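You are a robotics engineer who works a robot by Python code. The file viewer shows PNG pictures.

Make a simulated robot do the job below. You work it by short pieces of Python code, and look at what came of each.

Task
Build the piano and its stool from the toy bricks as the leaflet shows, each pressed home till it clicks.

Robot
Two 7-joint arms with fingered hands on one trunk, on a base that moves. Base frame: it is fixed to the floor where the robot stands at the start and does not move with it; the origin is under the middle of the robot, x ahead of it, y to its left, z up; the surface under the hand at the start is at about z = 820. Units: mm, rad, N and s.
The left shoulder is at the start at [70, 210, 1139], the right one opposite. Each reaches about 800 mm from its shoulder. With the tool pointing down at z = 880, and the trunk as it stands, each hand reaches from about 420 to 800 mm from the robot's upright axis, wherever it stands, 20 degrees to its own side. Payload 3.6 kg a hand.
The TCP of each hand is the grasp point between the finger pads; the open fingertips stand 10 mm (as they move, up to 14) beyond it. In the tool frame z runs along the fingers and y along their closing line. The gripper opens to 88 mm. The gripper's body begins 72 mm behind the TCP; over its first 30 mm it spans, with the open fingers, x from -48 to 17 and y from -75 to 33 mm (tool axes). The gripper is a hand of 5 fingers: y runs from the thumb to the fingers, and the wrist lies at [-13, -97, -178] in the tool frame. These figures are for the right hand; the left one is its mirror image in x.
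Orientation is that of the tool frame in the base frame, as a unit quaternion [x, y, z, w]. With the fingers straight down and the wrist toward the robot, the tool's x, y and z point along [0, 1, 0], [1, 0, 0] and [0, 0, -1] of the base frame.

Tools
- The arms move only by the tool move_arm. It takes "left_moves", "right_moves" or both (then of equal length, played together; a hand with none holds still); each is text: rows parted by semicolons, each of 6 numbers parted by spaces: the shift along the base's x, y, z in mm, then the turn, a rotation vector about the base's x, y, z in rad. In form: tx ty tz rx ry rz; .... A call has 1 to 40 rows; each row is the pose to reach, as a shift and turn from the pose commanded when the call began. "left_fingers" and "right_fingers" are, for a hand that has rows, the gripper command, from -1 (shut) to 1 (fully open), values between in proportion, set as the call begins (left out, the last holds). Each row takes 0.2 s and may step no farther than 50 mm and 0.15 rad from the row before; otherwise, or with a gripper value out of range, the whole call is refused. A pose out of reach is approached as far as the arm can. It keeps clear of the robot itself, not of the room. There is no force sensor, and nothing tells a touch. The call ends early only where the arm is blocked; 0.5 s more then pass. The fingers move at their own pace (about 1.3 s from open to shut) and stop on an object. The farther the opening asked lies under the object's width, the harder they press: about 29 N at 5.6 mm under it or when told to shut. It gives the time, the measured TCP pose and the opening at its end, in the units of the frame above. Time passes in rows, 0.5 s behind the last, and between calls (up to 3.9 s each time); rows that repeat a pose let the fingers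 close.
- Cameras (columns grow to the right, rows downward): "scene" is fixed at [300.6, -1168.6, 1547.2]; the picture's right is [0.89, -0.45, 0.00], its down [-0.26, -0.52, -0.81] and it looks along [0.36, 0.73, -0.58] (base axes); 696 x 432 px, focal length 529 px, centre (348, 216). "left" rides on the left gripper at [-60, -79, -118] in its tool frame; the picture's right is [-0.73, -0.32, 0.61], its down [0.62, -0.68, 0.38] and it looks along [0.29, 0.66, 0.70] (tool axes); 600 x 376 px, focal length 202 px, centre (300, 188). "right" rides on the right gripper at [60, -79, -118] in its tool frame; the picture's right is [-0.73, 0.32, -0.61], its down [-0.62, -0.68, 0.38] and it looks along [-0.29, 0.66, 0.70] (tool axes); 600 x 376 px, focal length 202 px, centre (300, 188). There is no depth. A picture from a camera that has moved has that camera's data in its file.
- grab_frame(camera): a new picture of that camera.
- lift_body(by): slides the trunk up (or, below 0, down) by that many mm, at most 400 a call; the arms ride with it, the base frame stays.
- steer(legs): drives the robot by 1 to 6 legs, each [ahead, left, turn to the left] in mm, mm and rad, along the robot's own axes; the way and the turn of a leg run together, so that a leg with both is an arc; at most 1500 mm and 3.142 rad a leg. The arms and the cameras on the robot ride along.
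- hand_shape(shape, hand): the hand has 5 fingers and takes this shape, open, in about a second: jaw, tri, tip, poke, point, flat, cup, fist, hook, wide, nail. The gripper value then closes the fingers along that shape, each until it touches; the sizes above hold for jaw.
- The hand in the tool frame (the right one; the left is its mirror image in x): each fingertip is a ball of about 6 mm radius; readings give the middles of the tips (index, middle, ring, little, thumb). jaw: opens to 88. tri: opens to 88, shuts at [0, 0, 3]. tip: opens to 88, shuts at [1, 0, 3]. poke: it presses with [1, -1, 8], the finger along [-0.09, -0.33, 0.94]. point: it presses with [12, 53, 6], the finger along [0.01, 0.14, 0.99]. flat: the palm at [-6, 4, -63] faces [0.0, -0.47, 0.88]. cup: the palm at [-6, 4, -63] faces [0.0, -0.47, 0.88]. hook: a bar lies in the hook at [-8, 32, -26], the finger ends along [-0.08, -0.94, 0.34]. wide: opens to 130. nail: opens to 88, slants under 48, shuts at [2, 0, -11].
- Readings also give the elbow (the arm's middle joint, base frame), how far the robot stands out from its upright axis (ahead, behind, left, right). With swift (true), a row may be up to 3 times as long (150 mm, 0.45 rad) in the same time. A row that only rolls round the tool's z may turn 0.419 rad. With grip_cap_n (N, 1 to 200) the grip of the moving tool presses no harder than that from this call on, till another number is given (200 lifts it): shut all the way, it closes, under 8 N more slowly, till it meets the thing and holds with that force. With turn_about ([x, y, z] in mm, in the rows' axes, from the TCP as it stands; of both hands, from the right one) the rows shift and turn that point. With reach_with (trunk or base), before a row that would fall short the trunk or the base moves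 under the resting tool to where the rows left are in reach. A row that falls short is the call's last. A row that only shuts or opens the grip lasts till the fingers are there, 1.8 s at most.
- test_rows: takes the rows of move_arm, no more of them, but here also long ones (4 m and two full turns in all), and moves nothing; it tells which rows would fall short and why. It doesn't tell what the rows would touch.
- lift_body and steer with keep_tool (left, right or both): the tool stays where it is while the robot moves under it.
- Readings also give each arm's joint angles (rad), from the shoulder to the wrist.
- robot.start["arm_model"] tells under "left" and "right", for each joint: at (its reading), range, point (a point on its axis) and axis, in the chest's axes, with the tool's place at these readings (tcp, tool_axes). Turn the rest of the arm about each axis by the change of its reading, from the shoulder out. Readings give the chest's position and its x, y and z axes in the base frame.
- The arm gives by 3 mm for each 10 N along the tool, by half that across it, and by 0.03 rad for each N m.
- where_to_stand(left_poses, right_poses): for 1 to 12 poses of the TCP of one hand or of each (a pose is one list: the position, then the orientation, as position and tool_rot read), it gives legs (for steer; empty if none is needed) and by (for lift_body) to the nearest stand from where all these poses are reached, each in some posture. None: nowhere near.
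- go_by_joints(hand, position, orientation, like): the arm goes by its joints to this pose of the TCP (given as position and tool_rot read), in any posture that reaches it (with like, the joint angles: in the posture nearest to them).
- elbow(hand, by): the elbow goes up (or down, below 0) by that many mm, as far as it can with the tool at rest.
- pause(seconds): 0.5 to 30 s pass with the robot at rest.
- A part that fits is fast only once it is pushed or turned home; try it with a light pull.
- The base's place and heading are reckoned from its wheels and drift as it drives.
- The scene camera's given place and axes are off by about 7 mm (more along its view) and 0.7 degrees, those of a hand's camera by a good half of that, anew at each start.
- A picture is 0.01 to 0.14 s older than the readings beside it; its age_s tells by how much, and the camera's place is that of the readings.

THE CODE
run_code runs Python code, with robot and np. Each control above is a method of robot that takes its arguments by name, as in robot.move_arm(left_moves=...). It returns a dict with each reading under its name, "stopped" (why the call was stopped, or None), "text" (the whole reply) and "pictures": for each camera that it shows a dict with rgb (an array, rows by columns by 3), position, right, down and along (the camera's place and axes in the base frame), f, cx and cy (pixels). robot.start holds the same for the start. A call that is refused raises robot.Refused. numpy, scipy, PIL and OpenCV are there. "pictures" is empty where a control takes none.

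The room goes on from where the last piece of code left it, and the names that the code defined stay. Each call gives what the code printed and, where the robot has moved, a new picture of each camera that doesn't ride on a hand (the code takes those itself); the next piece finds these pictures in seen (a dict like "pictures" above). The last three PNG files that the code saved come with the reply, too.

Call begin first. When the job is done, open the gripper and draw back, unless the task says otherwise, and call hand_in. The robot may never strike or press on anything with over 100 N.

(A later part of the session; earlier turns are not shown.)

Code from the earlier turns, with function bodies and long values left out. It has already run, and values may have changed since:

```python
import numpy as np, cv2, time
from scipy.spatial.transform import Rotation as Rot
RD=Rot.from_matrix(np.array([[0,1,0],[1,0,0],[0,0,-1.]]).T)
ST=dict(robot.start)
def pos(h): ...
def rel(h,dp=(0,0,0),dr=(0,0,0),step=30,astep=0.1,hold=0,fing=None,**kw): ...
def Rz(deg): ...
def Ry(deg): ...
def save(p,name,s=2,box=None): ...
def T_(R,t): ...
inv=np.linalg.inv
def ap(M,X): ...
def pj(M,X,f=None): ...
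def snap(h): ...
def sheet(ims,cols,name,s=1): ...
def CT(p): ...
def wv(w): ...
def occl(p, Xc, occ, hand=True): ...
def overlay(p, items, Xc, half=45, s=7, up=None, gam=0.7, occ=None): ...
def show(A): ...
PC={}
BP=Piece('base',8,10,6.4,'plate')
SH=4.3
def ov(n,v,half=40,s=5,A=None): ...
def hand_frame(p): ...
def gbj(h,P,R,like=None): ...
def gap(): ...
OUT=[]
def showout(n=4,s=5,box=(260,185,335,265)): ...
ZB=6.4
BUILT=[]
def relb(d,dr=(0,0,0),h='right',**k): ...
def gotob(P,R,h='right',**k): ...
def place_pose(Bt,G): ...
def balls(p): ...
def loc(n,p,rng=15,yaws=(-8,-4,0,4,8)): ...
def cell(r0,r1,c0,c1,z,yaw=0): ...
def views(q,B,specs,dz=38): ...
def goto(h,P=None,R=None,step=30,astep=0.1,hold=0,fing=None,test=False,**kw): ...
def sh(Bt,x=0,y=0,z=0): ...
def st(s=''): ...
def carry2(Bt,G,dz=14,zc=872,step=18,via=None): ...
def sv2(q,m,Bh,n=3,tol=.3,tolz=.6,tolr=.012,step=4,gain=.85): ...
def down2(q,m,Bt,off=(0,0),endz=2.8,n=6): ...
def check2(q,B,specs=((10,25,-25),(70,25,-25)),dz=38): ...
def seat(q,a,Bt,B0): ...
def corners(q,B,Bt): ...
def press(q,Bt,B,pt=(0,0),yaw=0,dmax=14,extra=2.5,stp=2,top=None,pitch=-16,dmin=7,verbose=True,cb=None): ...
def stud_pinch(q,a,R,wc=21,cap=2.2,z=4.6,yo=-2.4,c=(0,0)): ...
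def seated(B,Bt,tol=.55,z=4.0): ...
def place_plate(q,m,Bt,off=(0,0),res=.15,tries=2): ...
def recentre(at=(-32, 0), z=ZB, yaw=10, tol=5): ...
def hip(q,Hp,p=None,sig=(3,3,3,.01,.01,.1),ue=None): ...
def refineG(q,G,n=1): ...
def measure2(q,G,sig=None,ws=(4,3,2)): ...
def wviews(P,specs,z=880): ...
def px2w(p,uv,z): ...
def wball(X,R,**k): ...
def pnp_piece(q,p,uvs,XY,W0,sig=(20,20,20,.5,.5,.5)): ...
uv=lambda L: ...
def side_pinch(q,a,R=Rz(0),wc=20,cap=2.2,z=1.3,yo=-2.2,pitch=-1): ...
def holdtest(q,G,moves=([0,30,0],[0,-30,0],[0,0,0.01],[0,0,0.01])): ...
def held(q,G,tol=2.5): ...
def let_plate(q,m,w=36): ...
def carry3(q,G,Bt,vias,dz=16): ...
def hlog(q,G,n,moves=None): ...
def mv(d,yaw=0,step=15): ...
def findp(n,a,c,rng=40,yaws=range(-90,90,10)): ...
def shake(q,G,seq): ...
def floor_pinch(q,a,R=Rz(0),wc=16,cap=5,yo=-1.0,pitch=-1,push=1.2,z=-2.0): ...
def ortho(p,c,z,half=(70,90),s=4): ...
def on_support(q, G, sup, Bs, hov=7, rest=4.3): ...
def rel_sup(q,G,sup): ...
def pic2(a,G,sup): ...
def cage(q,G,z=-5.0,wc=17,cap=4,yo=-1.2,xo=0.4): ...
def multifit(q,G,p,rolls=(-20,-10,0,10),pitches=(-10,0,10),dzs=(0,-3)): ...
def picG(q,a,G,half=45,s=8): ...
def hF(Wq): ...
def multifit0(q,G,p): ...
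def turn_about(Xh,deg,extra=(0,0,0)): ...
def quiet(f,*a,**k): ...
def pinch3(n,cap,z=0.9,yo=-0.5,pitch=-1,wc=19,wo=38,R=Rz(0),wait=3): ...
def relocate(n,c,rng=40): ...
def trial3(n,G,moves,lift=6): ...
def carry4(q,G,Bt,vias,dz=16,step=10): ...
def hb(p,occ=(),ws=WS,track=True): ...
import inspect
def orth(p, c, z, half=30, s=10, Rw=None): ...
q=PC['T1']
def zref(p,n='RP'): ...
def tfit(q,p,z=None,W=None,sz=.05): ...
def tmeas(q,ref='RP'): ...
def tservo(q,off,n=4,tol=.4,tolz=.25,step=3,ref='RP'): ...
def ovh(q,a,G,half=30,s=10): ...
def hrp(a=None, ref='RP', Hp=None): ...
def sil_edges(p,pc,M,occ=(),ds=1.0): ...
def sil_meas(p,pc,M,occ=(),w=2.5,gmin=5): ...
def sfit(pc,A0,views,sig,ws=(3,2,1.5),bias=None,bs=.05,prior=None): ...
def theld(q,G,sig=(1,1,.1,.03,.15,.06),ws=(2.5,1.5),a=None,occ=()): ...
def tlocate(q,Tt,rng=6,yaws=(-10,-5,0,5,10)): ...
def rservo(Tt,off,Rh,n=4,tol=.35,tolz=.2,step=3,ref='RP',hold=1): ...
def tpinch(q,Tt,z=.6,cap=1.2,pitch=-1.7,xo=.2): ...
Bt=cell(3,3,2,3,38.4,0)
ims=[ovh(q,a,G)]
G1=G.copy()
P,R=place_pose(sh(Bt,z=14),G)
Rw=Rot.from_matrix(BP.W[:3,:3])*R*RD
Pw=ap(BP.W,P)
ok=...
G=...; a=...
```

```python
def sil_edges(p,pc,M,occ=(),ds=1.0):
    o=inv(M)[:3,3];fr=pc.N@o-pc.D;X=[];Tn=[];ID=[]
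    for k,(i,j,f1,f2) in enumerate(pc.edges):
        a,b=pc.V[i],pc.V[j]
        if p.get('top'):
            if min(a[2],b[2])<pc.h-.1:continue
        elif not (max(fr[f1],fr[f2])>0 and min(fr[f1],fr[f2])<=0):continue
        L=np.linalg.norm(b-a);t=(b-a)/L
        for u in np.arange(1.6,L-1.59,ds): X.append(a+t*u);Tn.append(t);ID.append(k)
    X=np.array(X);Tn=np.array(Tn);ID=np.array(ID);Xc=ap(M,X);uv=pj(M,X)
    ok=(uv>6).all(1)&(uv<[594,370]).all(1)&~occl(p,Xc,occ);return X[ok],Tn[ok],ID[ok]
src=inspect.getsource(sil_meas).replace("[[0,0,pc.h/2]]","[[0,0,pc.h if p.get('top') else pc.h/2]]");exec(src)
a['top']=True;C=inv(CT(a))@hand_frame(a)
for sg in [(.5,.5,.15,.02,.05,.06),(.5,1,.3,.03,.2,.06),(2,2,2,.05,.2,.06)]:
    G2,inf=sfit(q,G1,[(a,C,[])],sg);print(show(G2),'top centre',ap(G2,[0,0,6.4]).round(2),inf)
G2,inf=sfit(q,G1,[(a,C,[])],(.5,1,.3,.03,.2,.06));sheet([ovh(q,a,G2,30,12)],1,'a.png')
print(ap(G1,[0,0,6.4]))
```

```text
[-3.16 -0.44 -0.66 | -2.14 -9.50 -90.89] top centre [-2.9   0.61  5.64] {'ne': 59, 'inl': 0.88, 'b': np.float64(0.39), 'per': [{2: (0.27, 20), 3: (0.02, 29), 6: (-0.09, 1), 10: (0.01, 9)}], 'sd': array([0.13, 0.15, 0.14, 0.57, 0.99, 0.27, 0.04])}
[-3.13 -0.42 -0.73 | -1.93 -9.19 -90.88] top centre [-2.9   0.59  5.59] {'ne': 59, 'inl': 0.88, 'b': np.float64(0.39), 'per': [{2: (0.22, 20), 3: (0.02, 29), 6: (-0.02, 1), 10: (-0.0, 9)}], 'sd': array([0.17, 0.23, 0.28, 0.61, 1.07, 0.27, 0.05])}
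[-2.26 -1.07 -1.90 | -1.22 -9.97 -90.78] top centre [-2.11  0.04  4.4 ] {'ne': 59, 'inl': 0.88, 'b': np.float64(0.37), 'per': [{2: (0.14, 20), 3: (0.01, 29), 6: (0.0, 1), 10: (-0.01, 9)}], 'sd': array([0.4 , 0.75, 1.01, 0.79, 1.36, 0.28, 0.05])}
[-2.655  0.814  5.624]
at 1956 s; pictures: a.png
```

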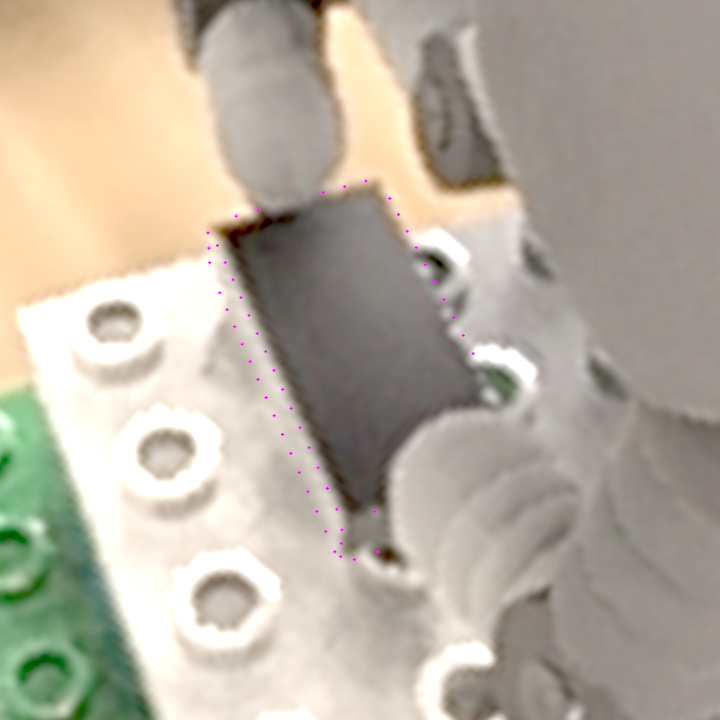

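```python
G=T_(Rot.from_euler('xyz',[-2.3,-9.8,-90.9],degrees=True),[-3.1,-.42,-.68]);G1=G.copy()
def tmeasure(q,G,a=None):
    a=snap('right') if a is None else a;a['top']=True;C=inv(CT(a))@hand_frame(a)
    G2,inf=sfit(q,G,[(a,C,[])],(.5,1,.1,.02,.1,.06),(2,1.5));H=hb(a,occ=[(q,C@G)]);B=H@G
    print('t %.1f gap %.1f topc'%(ST['clock'],gap()),ap(G2,[0,0,6.4]).round(2),show(G2)[-22:],inf['inl'],' B',show(B),a['inf']['ns'],a['inf']['inl']);return a,G2,H,B
def tsv(q,G,Bh,n=3,tol=.2,tolz=.4,step=3,hold=4,m=None):
    m=tmeasure(q,G) if m is None else m
    for i in range(n):
        a,G2,H,B=m;e=Bh[:3,3]-B[:3,3];er=Rot.from_matrix(Bh[:3,:3]@B[:3,:3].T).as_rotvec()
        if np.hypot(e[0],e[1])<tol and abs(e[2])<tolz and abs(er[2])<.008:break
        if np.linalg.norm(er)<.005:er*=0
        Rr=Rot.from_rotvec(er);d=Bh[:3,3]+Rr.apply(H[:3,3]-B[:3,3])-H[:3,3]
        relb(d*(.8 if np.linalg.norm(d)<1.5 else 1),er,step=step,hold=hold);m=tmeasure(q,G)
    return m
m=tsv(q,G,sh(Bt,z=8),n=2,tol=.5)
m=tsv(q,G,sh(Bt,z=5.3),n=3,m=m,step=1.5)
sheet([ovh(q,m[0],G,30,12)],1,'a.png')
```

```text
t 1955.9 gap 25.7 topc [-2.94  0.62  5.62]  | -1.87 -9.09 -90.88] 0.88  B [8.23 33.77 52.81 | 0.84 1.56 0.22] 42 0.87
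t 1957.4 gap 25.7 topc [-2.71  0.73  5.58]  | -2.26 -6.35 -90.90] 0.95  B [8.21 31.19 45.65 | -0.17 0.04 0.26] 41 0.84
re-found base {'ns': 41, 'inl': 0.81} shift 1.1
t 1958.5 gap 25.7 topc [-2.83  0.69  5.6 ]  | -2.44 -7.76 -91.01] 0.95  B [7.48 31.86 46.94 | -0.19 0.05 -0.23] 41 0.81
t 1960.0 gap 25.7 topc [-2.73  0.7   5.59]  | -2.41 -7.79 -90.98] 0.93  B [7.99 32.39 43.81 | -0.18 -0.02 -0.28] 41 0.8
t 1961.1 gap 25.7 topc [-2.84  0.71  5.6 ]  | -1.70 -7.67 -90.78] 0.9  B [8.51 32.27 43.31 | 0.25 -0.02 0.27] 42 0.83
t 1962.2 gap 25.7 topc [-2.83  0.72  5.59]  | -1.73 -7.46 -90.59] 0.95  B [8.51 32.33 43.28 | 0.23 0.03 0.29] 42 0.8
at 1962 s; pictures: scene, a.png
```

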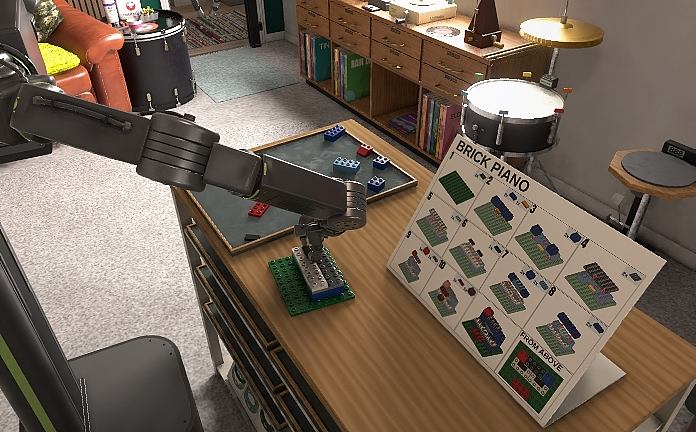

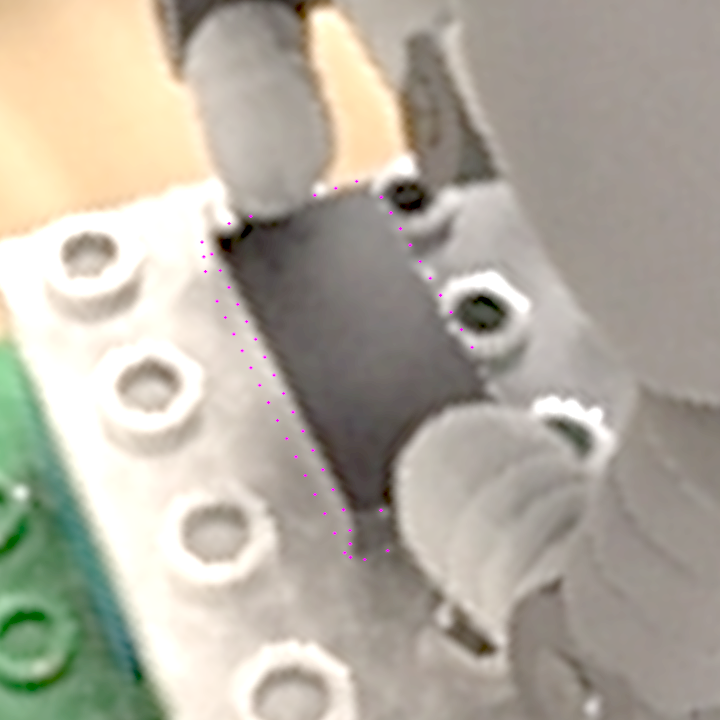

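```python
m=tsv(q,G,sh(Bt,z=5.0),n=3,m=m,step=1.5,tol=.25)
for i in range(3):
    B=m[3];dz=B[2,3]-Bt[2,3]
    if dz<3.45:break
    e=Bt[:3,3]-B[:3,3];k=.6
    relb([e[0]*k,e[1]*k,-min(.9,dz-3.2)],step=1,hold=4);m=tmeasure(q,G)
sheet([ovh(q,m[0],G,30,12)],1,'a.png')
```

```text
re-found base {'ns': 41, 'inl': 0.78} shift 1.0
t 1963.3 gap 25.7 topc [-2.96  0.71  5.6 ]  | -1.98 -7.98 -90.98] 0.96  B [7.29 31.83 43.71 | -0.20 0.12 -0.28] 41 0.78
re-found base {'ns': 42, 'inl': 0.77} shift 1.0
t 1964.4 gap 25.7 topc [-2.74  0.7   5.6 ]  | -1.30 -7.96 -90.73] 0.93  B [8.64 31.84 43.73 | 0.10 -0.47 -0.27] 42 0.77
t 1965.5 gap 25.7 topc [-3.01  0.72  5.6 ]  | -1.77 -7.87 -90.90] 0.96  B [7.88 32.29 42.97 | -0.09 0.36 0.29] 41 0.85
re-found base {'ns': 44, 'inl': 0.83} shift 6.2
t 1968.0 gap 18.0 topc [-3.82  0.75  5.6 ]  | -2.56 -4.87 -90.74] 0.89  B [7.85 28.12 42.54 | -0.19 0.24 0.03] 44 0.83
t 1969.7 gap 19.1 topc [-2.88  0.93  5.51]  | -2.61 -2.91 -89.65] 0.88  B [8.42 26.51 41.97 | -0.12 0.21 -0.13] 45 0.82
t 1971.5 gap 20.2 topc [-1.38  1.07  5.45]  | -2.20 -4.10 -90.07] 0.91  B [8.63 25.99 41.52 | -0.14 0.31 -0.04] 45 0.82
at 1972 s; pictures: scene, a.png
```

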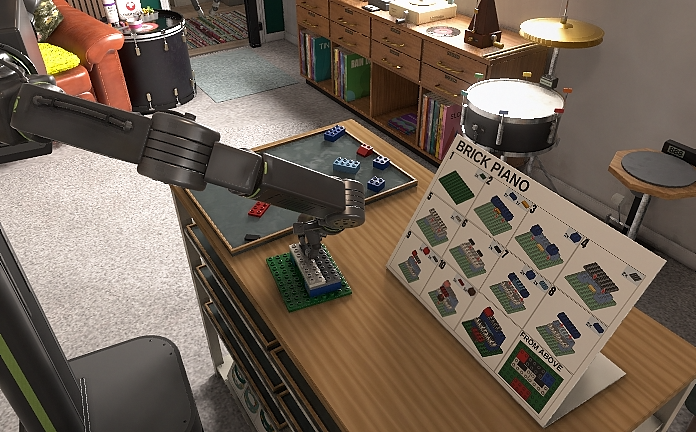

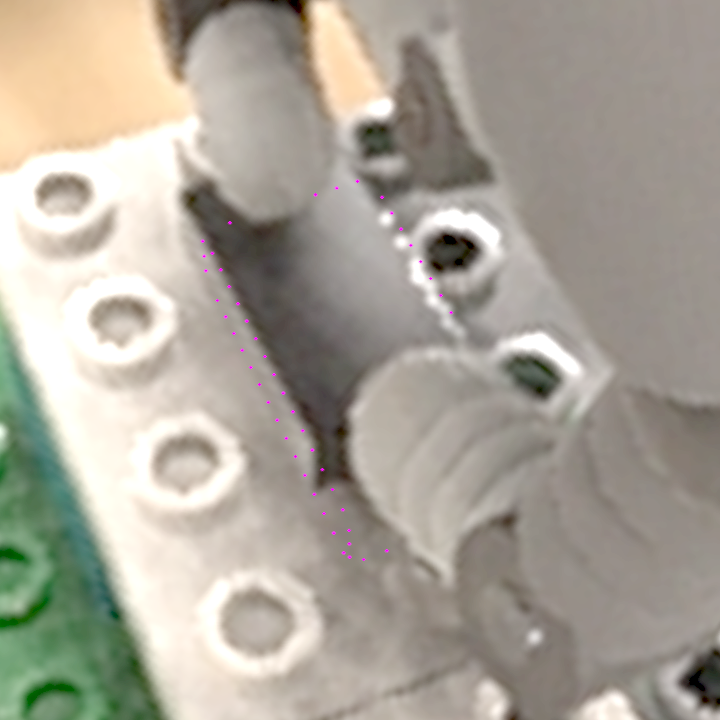

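```python
print(ST['right_fingertips'][0],ST['right_fingertips'][4],BP.W[:3,3])
relb([0,-.5,2],step=1,hold=2,fing=wv(26));print(gap())
relb([0,0,10],step=3,hold=0);relb([0,0,10],step=5,hold=1,fing=wv(38))
a=snap('right');H=hb(a);print(a['bw'],a['inf'])
sheet([ovh(q,a,inv(H)@sh(Bt,z=3.3),40,10)],1,'a.png')
```

```text
[2.3, 17.0, -10.2] [2.0, -16.2, -11.3] [ 583.469 -425.902  818.6  ]
24.8
[ 583.564 -425.744  819.461   -3.881] {'ns': 48, 'inl': 0.85}
at 1975 s; pictures: scene, a.png
```

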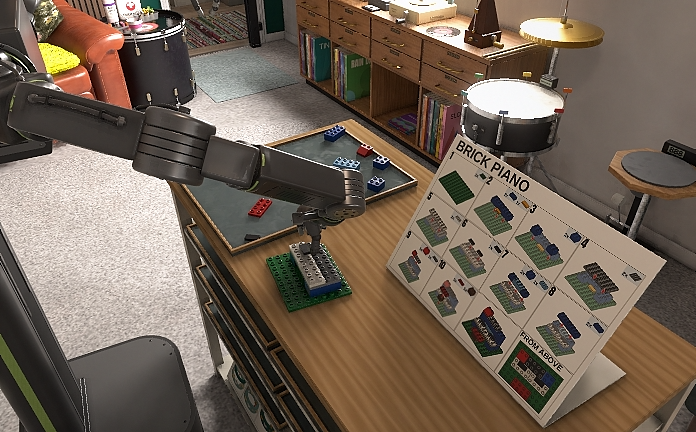

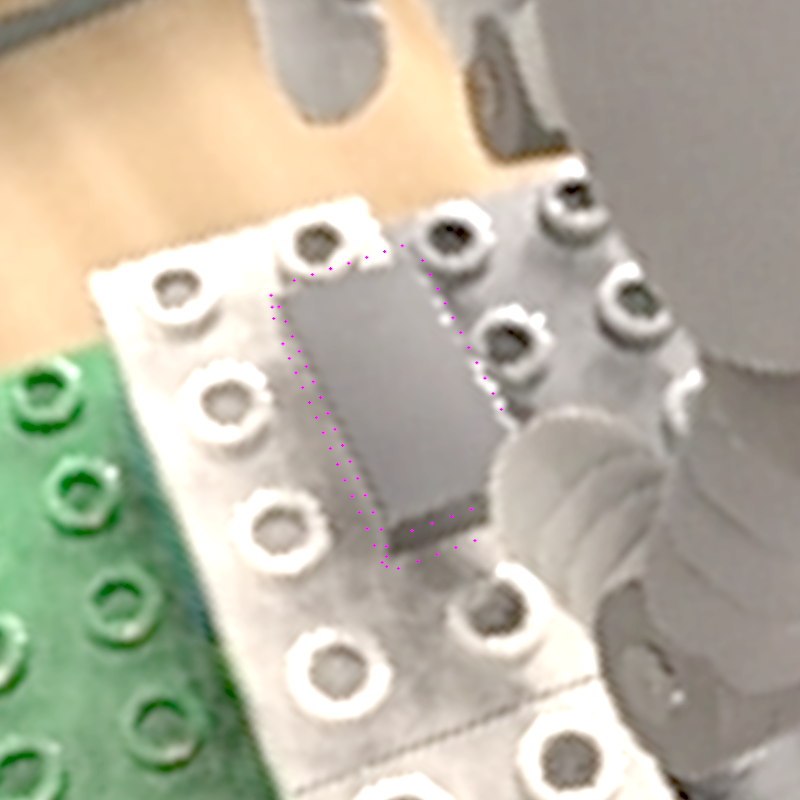

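```python
a['top']=True
ps=[a]+views(q,sh(Bt,z=3.3),[(50,25,-20),(0,25,-20),(-35,25,-20)],dz=25)
for p in ps:p['top']=True
def tmulti(q,ps,B0,sig=(2,2,2,.08,.08,.05)):
    occ=[(b,b.B) for b in BUILT if b is not q]
    B,inf=sfit(q,B0,[(p,inv(p['Tb']),occ) for p in ps],sig,(3,2,1.5),bs=.2);print(show(B),inf);return B
B=tmulti(q,ps,sh(Bt,z=3.3));print(corners(q,B,Bt))
def ovm(q,p,B,half=26,s=8):
    M=inv(p['Tb'])@B;return overlay(p,[(q,M,(255,0,255))],ap(M,[0,0,q.h/2]),half,s)
sheet([ovm(q,p,B) for p in ps]+[overlay(p,[],ap(inv(p['Tb'])@B,[0,0,3.2]),26,8) for p in ps],4,'a.png')
```

```text
OFF TARGET [16.387 11.911 -1.2  ] None [0.211, 0.346, 0.19, 1.803, -2.724, 1.417, 3.012] .0]]
[7.86 31.81 41.90 | -4.85 -0.91 0.48] {'ne': 244, 'inl': 0.83, 'b': np.float64(0.44), 'per': [{2: (0.59, 23), 3: (-0.0, 29), 10: (-0.45, 13)}, {2: (-0.09, 24), 3: (-0.34, 4), 6: (-0.0, 13), 10: (0.14, 12)}, {2: (-0.02, 27), 3: (-0.02, 9), 6: (0.09, 13), 10: (0.01, 13)}, {2: (-0.08, 27), 3: (0.02, 11), 6: (0.01, 13), 10: (-0.09, 13)}], 'sd': array([0.1 , 0.05, 0.16, 0.49, 0.82, 0.24, 0.05])}
[2.3 5.  2.  4.7]
at 1981 s; pictures: scene, a.png
```

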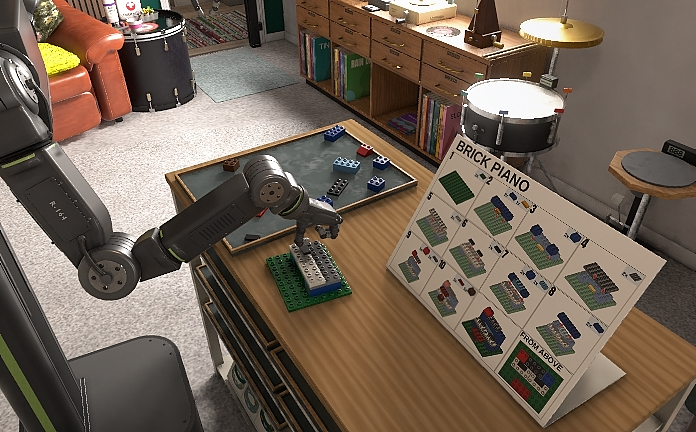

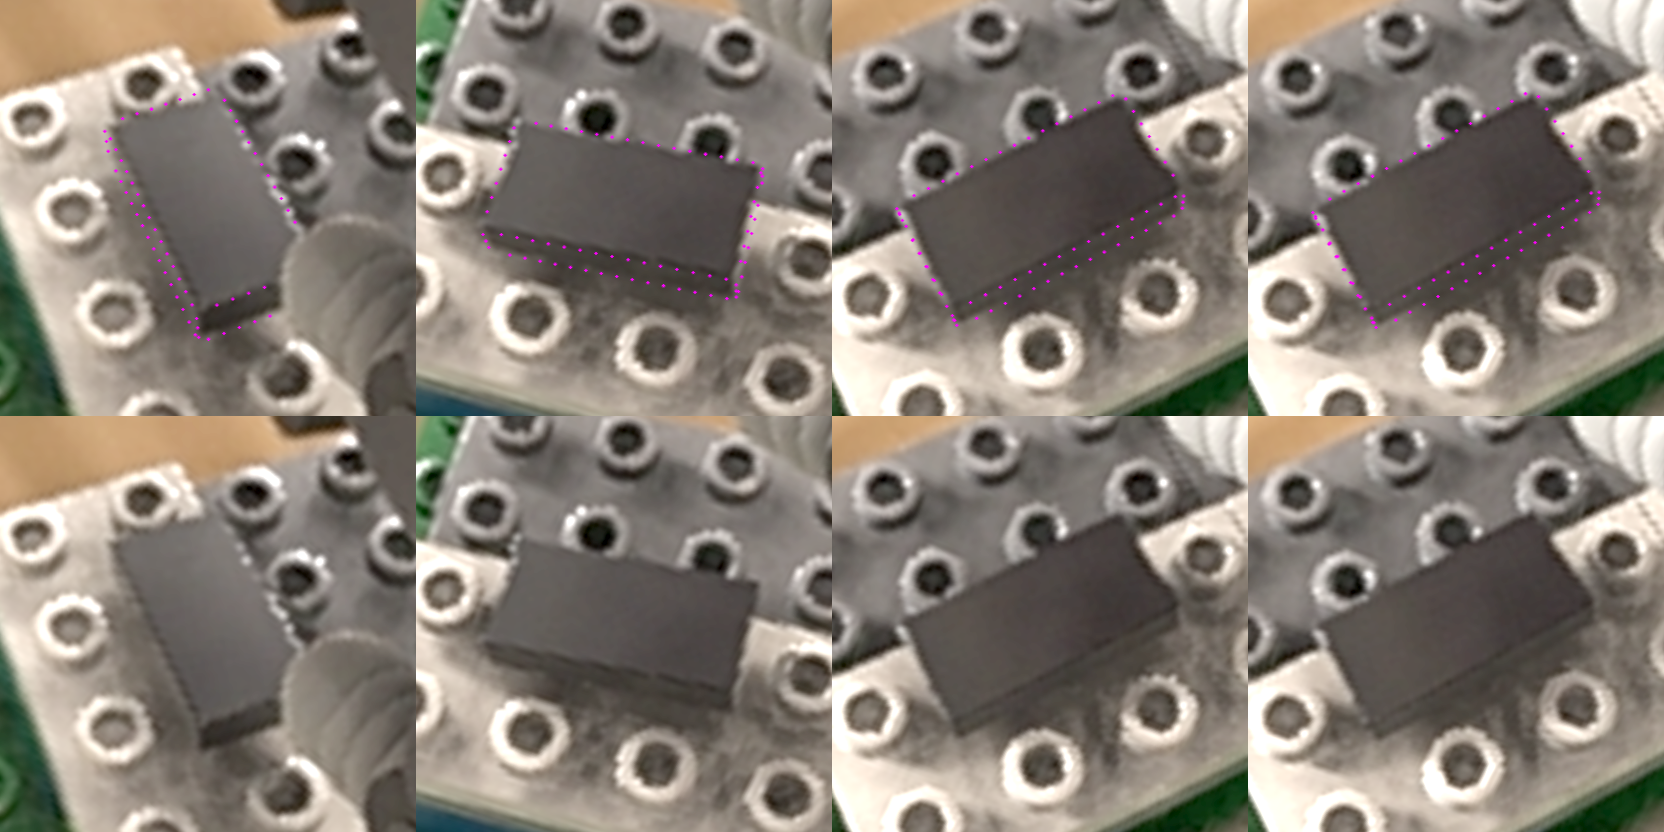

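```python
goto('right',[585,-395,960],step=25)
gbj('right',[585,-395,960],Rz(6)*RD,[1.2,1.2,-1.4,1.9,1.1,-.9,.5]);print(ST['right_joint angles'],pos('right'))
```

```text
OFF TARGET [ 32.7 -17.  -69.1] None [0.208, 0.344, 0.192, 1.812, -2.728, 1.414, 3.012] .0]]
[0.972, 1.356, -1.201, 2.042, 0.937, -0.913, 0.745] [ 584.3 -395.2  960. ]
at 1986 s; pictures: scene
```

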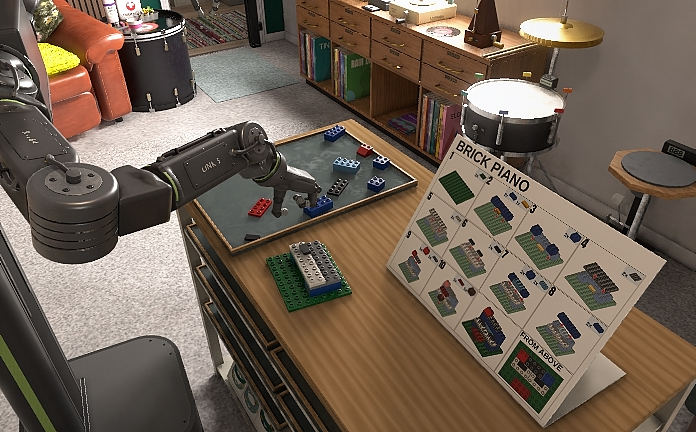

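```python
_goto0=goto
def goto(h,P=None,R=None,*a_,strict=True,**k):
    r=_goto0(h,P,R,*a_,**k)
    if strict and not k.get('test') and P is not None and np.linalg.norm(pos(h)-P)>7: raise RuntimeError('off target')
    return r
ps=views(q,sh(Bt,z=3.3),[(10,25,-20),(45,25,-20)],dz=30)
for p in ps:p['top']=True;print(p['bw'],p['inf'])
B=tmulti(q,ps,B);print(corners(q,B,Bt))
sheet([ovm(q,p,B,40,8) for p in ps],2,'a.png')
```

```text
[ 583.664 -425.311  818.381   -3.603] {'ns': 43, 'inl': 0.92}
[ 585.115 -426.619  820.08    -3.692] {'ns': 42, 'inl': 0.94}
[8.09 31.74 41.53 | -5.50 -1.16 0.06] {'ne': 130, 'inl': 0.89, 'b': np.float64(0.4), 'per': [{2: (-0.01, 27), 3: (-0.0, 21), 6: (0.03, 13), 10: (0.01, 13)}, {2: (-0.0, 28), 3: (-0.32, 6), 6: (-0.07, 13), 10: (0.02, 9)}], 'sd': array([0.14, 0.09, 0.29, 0.84, 1.11, 0.37, 0.06])}
[1.8 4.8 1.4 4.5]
at 1989 s; pictures: scene, a.png
```

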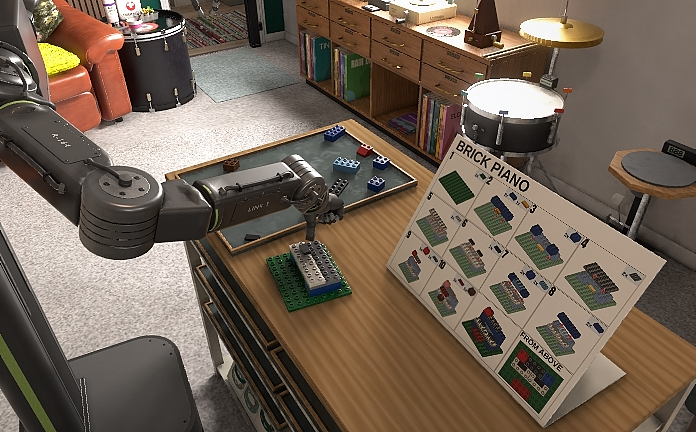

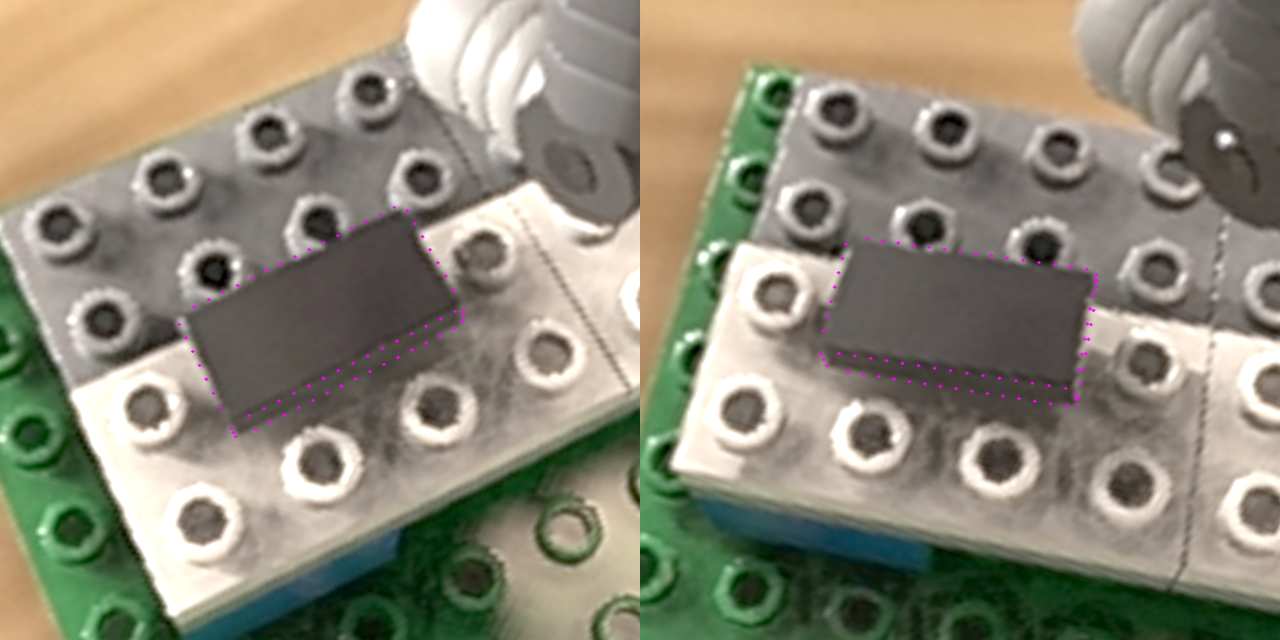

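```python
B=press(q,Bt,B,pt=(0,-2),yaw=10,dmax=9,dmin=8,stp=2)
ps=views(q,Bt,[(10,25,-20),(45,25,-20),(80,25,-20)],dz=30)
for p in ps:p['top']=True
B=tmulti(q,ps,Bt);print(corners(q,B,Bt))
sheet([ovm(q,p,Bt,30,9) for p in ps]+[overlay(p,[],ap(inv(p['Tb'])@Bt,[0,0,3.2]),30,9) for p in ps],3,'a.png')
```

```text
cmd 3.0 give 0.6 ball [ 8.6 29.3 53.7] [1.8 0.8 2.9 1.9] 0 0.83 
cmd 5.0 give 1.7 ball [ 7.2 29.5 54.5] [ 2.  -0.5  3.2  0.8] 0 0.78 
cmd 7.0 give 2.6 ball [ 7.  29.4 53. ] [ 0.8 -1.   1.8 -0.1] 0 0.72 
cmd 9.0 give 2.7 ball [ 6.9 29.  51.1] [-0.1 -1.8  1.3 -0.4] 0 0.78 
cmd 11.0 give 4.5 ball [ 6.7 29.2 50.9] [-0.4  0.3 -0.4  0.2] 0 0.71 
cmd 13.0 give 6.5 ball [ 6.8 29.2 50.8] [-0.2  0.2 -0.2  0.3] 0 0.71 
cmd 15.0 give 8.4 ball [ 7.1 29.7 50.5] [-0.5 -0.6  0.8  0.6] 0 0.79 
max give 8.4 [-0.2 -0.9  0.1 -0.5] 0 plate moved [ 5.3  1.   0.5 -0.4]
[8.07 31.92 38.29 | -0.54 -2.37 -0.15] {'ne': 206, 'inl': 0.85, 'b': np.float64(0.25), 'per': [{2: (-0.06, 29), 3: (-0.05, 20), 6: (-0.06, 12), 10: (-0.16, 13)}, {2: (0.04, 28), 3: (-0.07, 11), 6: (0.03, 8), 10: (0.32, 13)}, {2: (-0.48, 20), 3: (-0.0, 29), 6: (0.01, 13), 10: (-0.03, 10)}], 'sd': array([0.11, 0.06, 0.16, 0.49, 0.89, 0.25, 0.05])}
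[ 0.1  0.4 -0.6 -0.3]
at 2010 s; pictures: scene, a.png
```

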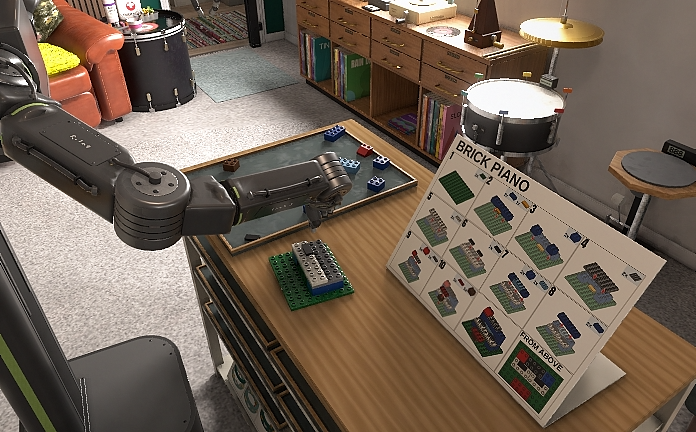

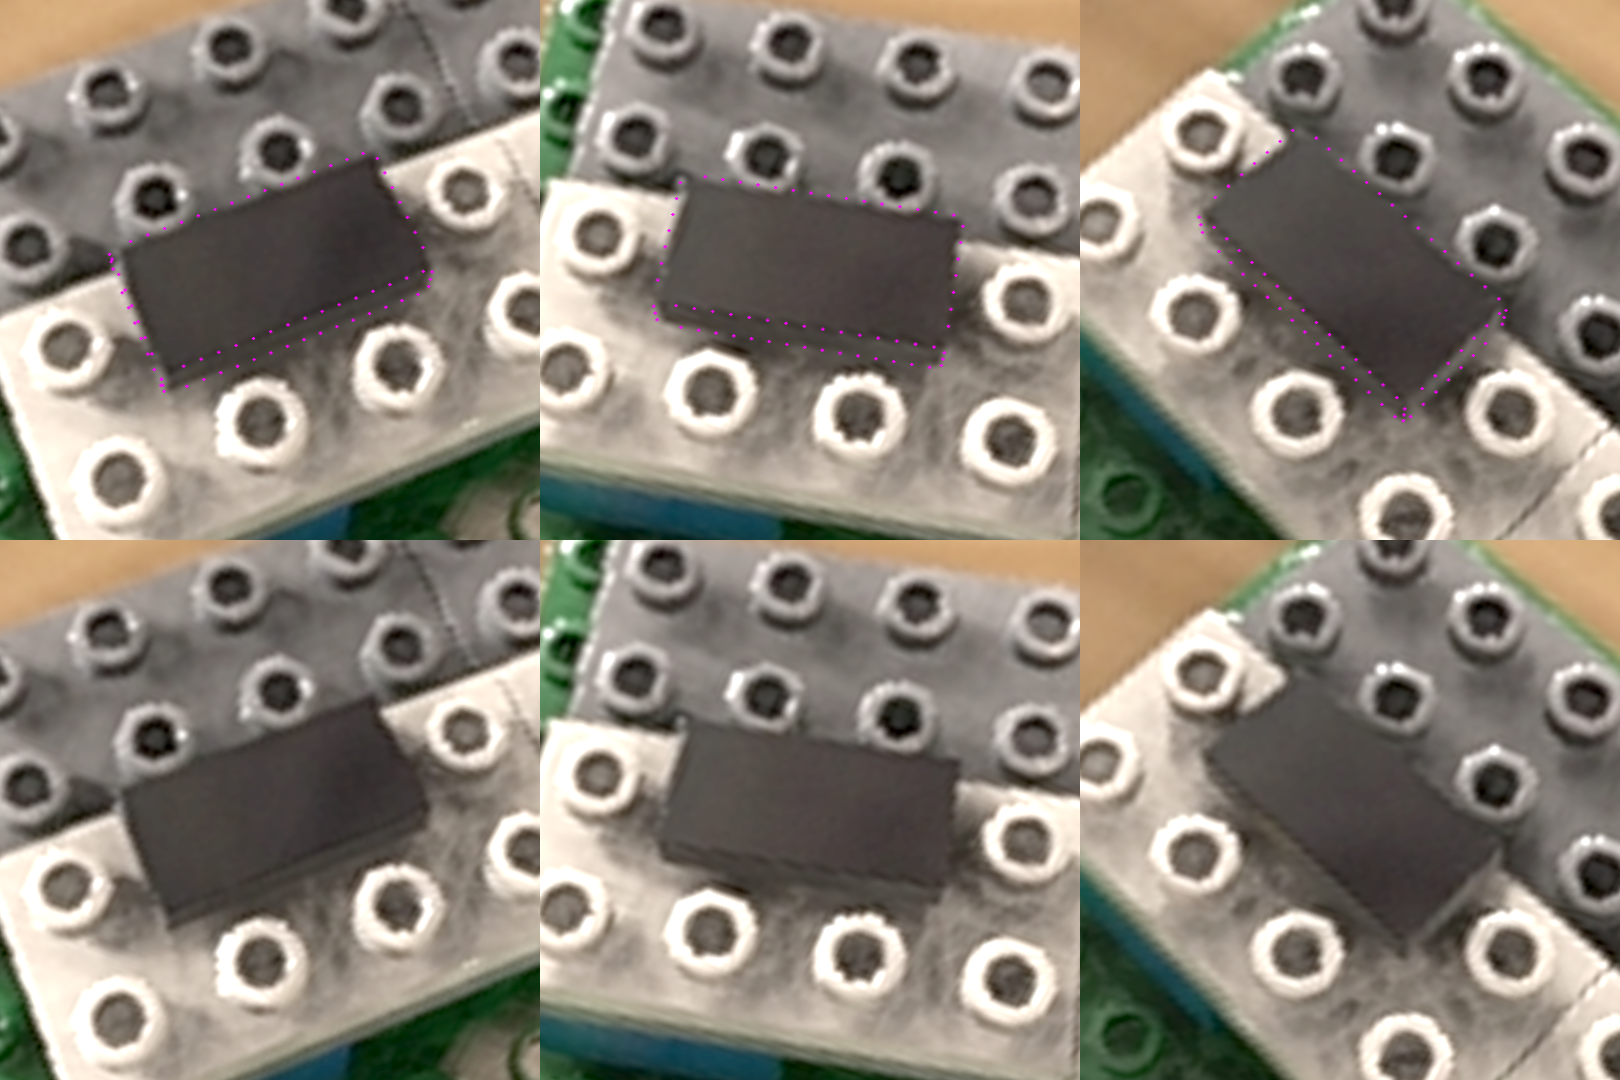

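```python
q.B=Bt.copy();BUILT.append(q)
gotob([-20,20,85],Rz(10)*Ry(-16),step=25,astep=.14)
recentre(at=(-48,0),z=ZB)
goto('right',[545,-380,905],step=25)
goto('right',[560,-275,880],Rz(30)*RD,step=30,astep=.12,hold=1)
a=snap('right');q=PC['T2'];loc('T2',a,6)
save(ortho(a,(540,-250),833.4,(60,60),7),'a.png');print(ST['right_joint angles'],ST['right_fingertips'])
```

```text
[-46.5  -0.3  14.5] [ 589.4 -425.1  818.4   -4.2]
[-47.5  -2.1  14.7] [ 589.7 -424.8  819.5   -4.1]
[-48.3  -4.1  14.7] [ 589.5 -426.2  819.4   -4. ]
[-48.4  -4.2  14.7] [ 586.4 -427.2  820.7   -3.2]
[-48.8  -4.2  15.4] [ 584.4 -428.7  819.1   -2.4]
[-47.9  -6.1  14.8] [ 581.5 -430.2  820.7   -1.6]
[-47.8  -6.4  15.3] [ 584.5 -431.7  820.1   -0.8]
[-48.1  -8.2  14.5] [ 581.9 -433.6  819.3   -0.4]
[-47.8 -10.1  14.7] [ 581.5 -432.5  820.2   -0.4]
[-47.5 -12.9  13.6] [ 579.7 -431.8  819.2   -0.4]
[-46.5 -15.6  14. ] [ 581.6 -433.8  818.2   -0.3]
[-45.5 -15.9  14. ] [ 581.9 -435.8  819.3    0.6]
T2 [521.09 -269.97 823.15 | -0.00 -0.01 53.98] sc 0.70 96 0 0.79 [0.146 0.2   0.726]
[0.785, 1.103, -1.222, 2.037, 0.791, -0.817, 0.527] [[1.9, 0.2, 2.3], [-7.7, -3.6, -39.2], [-21.3, -6.0, -45.9], [-32.2, -6.9, -50.3], [5.0, -3.4, -35.3]]
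at 2033 s; pictures: scene, a.png
```

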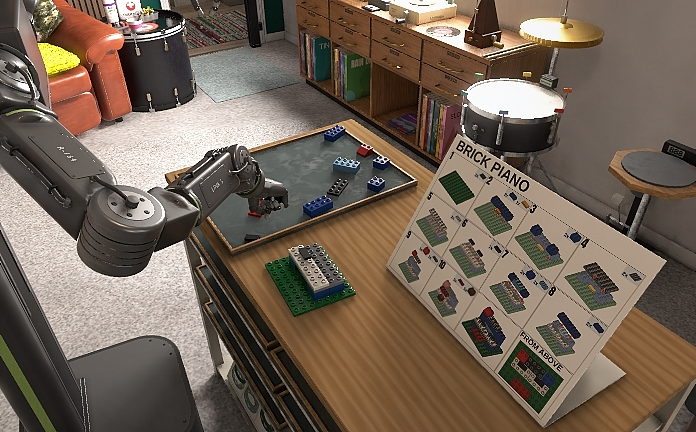

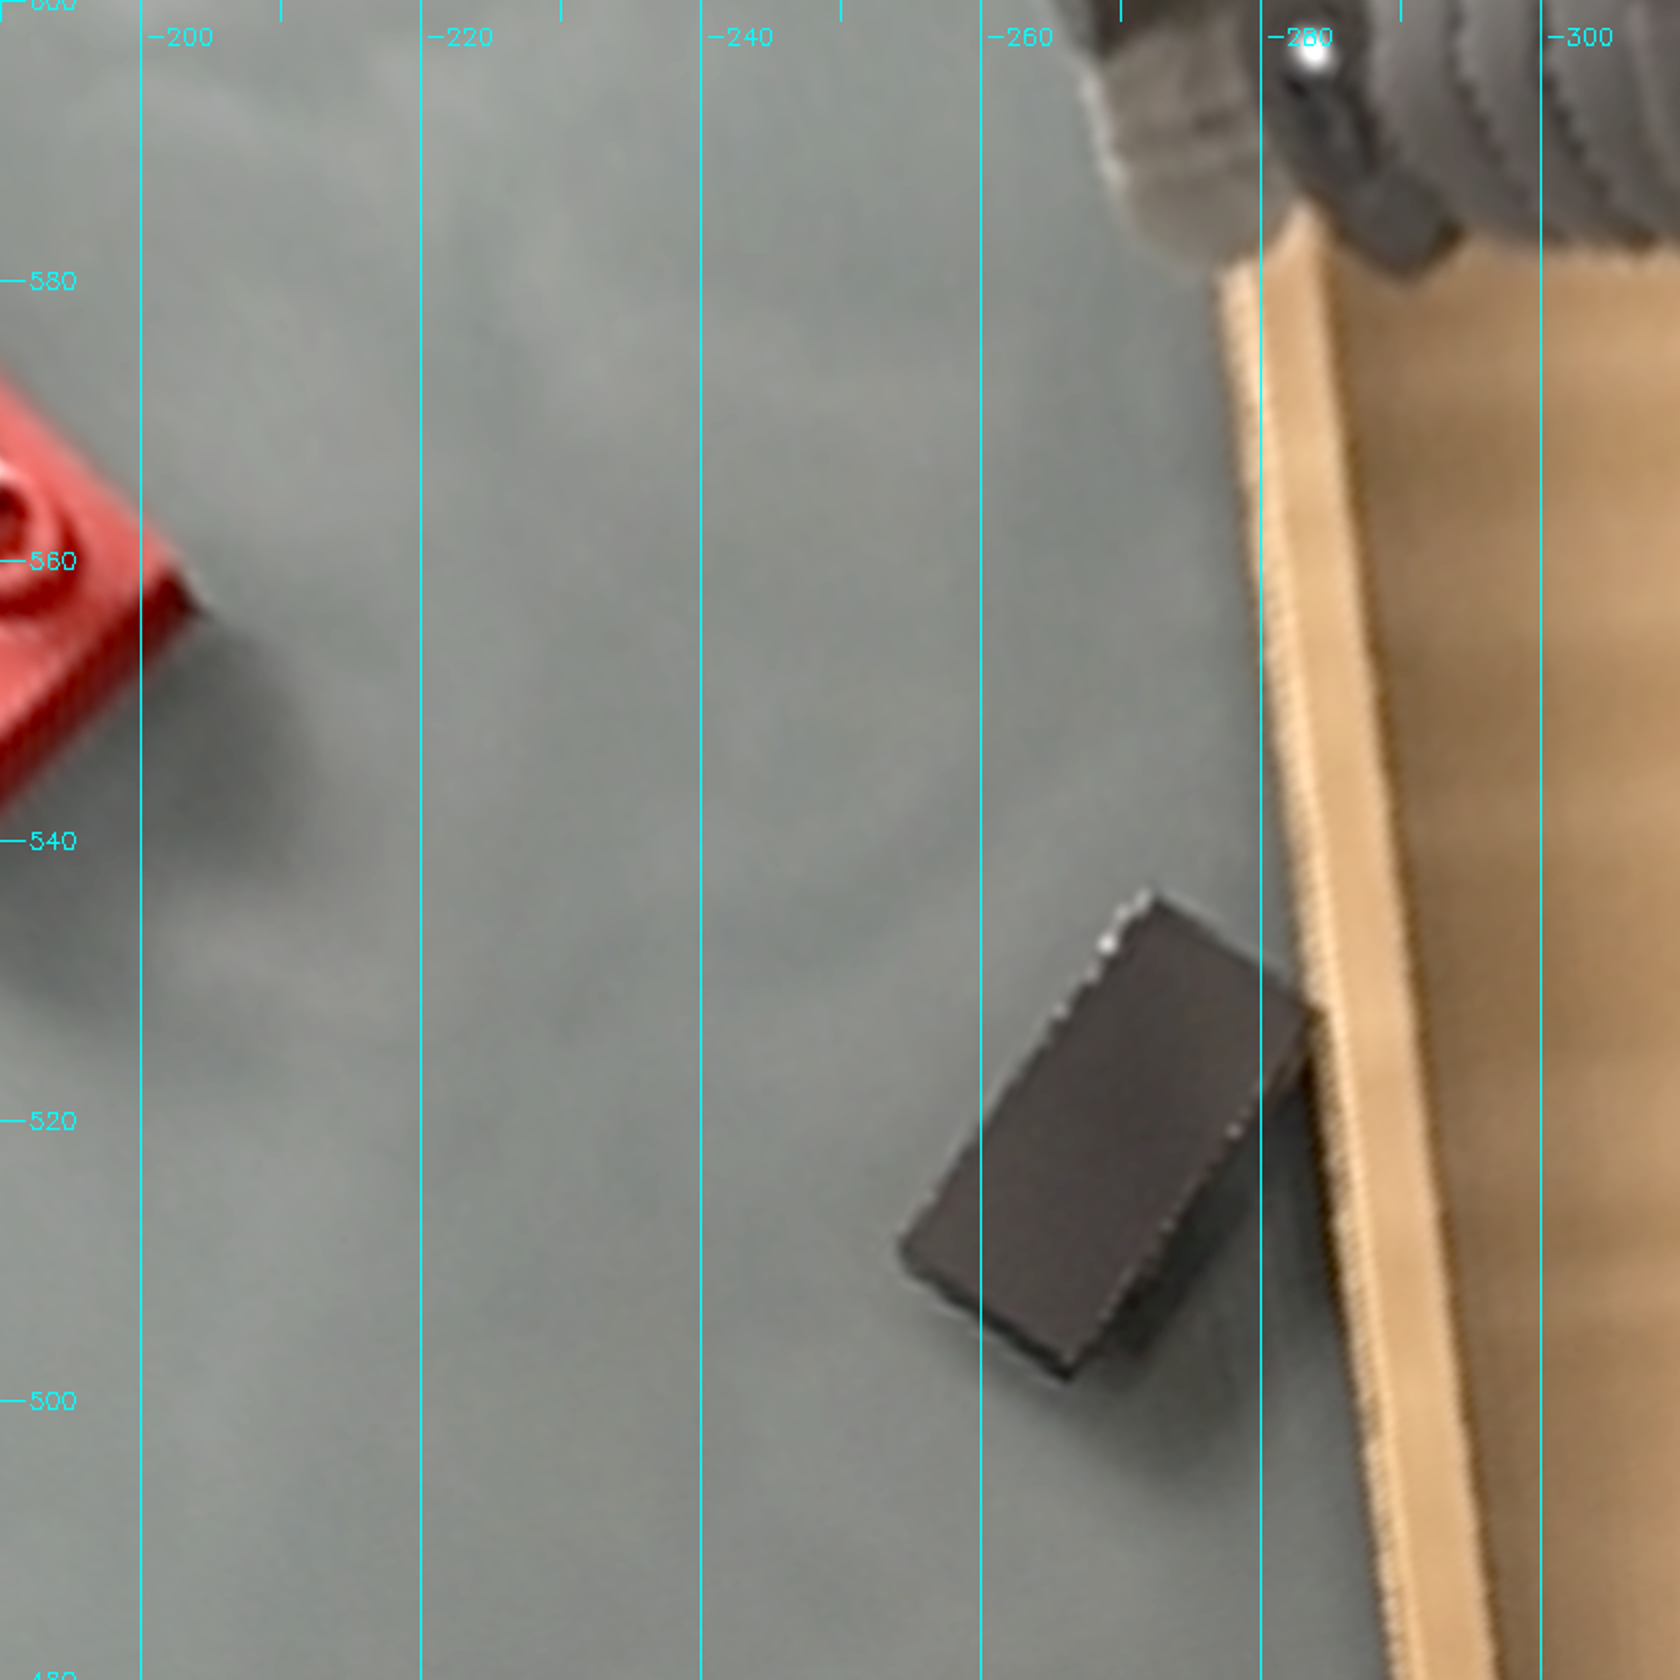

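```python
q.W=T_(Rz(54.5),[519.4,-269.2,827])
R=Rz(25)*Ry(-10)
wball([519.4,-269.2,860],R,step=15,astep=.1,hold=1)
wball([519.4,-269.2,843],R,step=6,hold=3)
def wb(a): return ap(hand_frame(a),np.array([a['tips'][0][1],a['tips'][0][0],-a['tips'][0][2]]))
a=snap('right');A,inf=zref(a);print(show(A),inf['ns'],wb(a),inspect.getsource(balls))
B,inf=tfit(q,a,A[2,3]);print(show(B),inf['inl']);sheet([ov('T2',a,30,10,A=B)],1,'a.png')
```

```text
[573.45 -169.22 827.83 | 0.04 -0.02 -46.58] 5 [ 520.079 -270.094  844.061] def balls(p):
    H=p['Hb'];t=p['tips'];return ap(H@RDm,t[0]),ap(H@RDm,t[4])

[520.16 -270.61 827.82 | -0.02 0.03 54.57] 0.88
at 2036 s; pictures: scene, a.png
```

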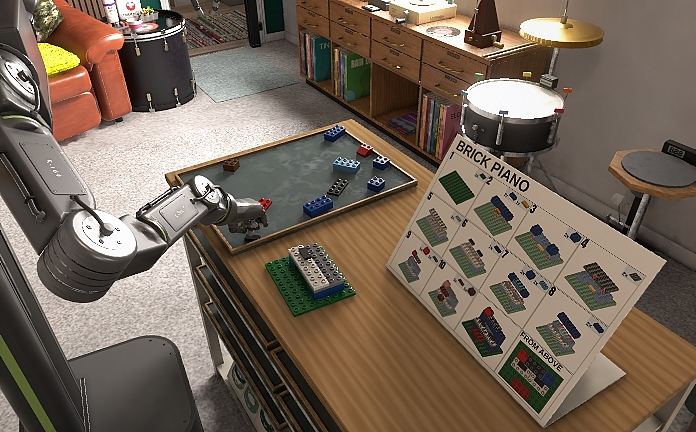

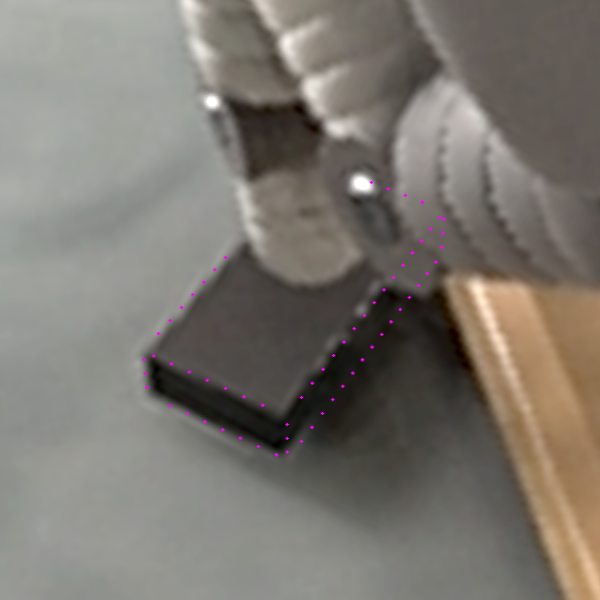

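```python
OUT[:]=[a]
rel('right',[0,0,-4.6],step=1.5,hold=2);a=snap('right');OUT.append(a);print(wb(a),ST['right_fingertips'][0])
rel('right',[4,9,0],step=2,hold=1);a=snap('right');OUT.append(a);print(wb(a),ST['right_fingertips'][0])
showout(3,5,(225,165,345,285))
```

```text
[ 520.64 -270.13  840.18] [1.9, 0.2, 2.3]
[ 525.248 -259.622  839.352] [2.2, 1.3, 2.9]
at 2039 s; pictures: scene, a.png
```

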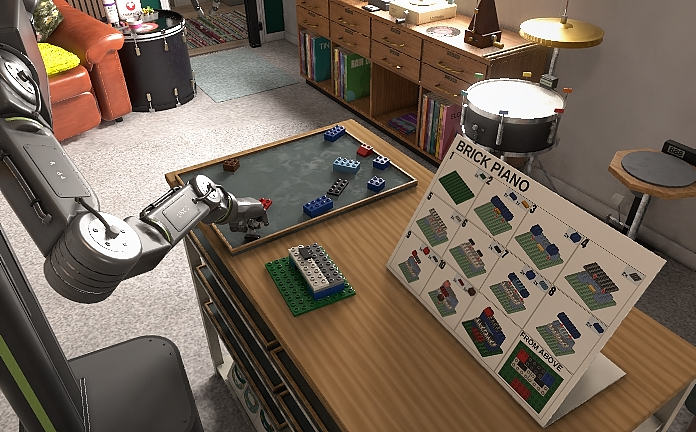

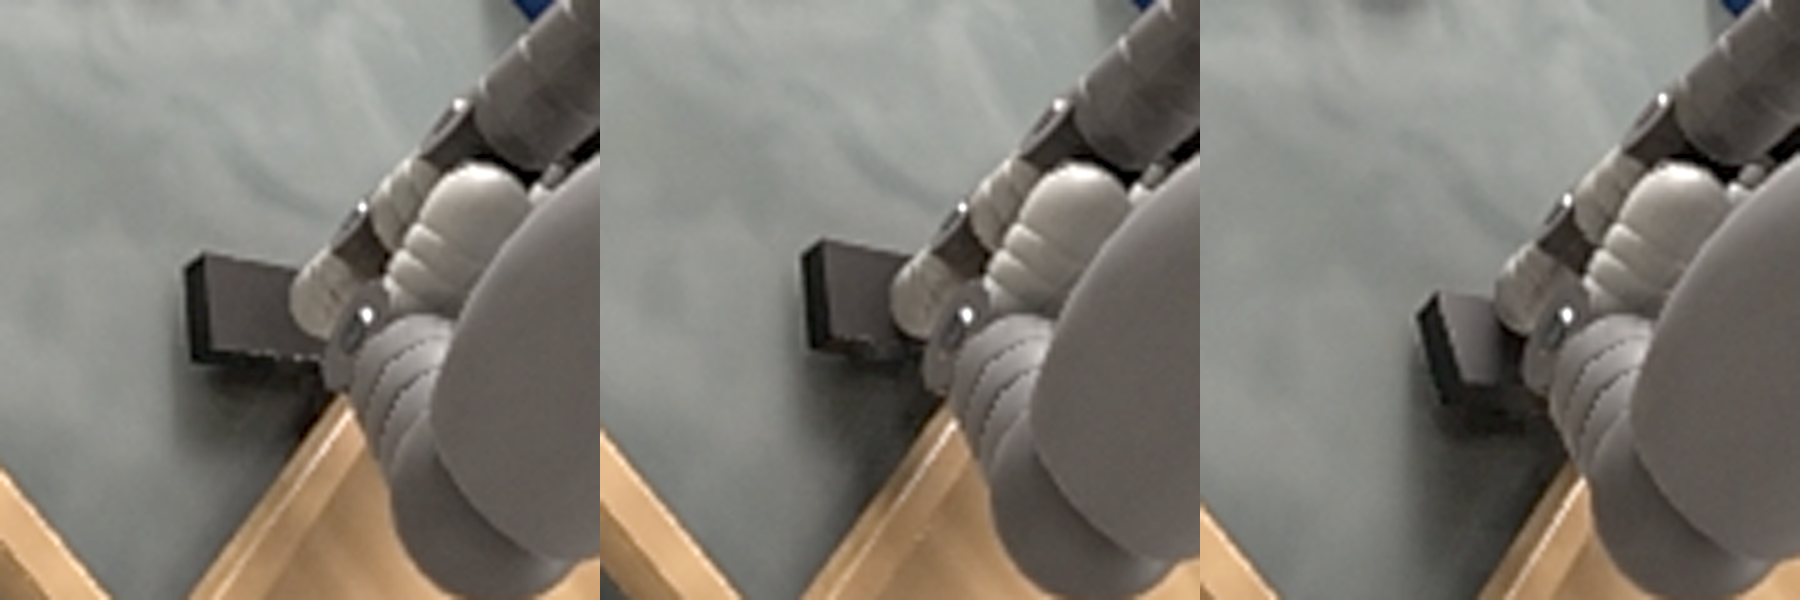

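```python
rel('right',[-1,-2,4],step=.8,hold=0);rel('right',[0,0,15],step=5)
goto('right',[555,-262,872],Rz(30)*RD,step=20,astep=.12,hold=1)
a=snap('right');save(ortho(a,(530,-255),833.6,(45,45),5),'a.png')
```

```text
at 2042 s; pictures: scene, a.png
```

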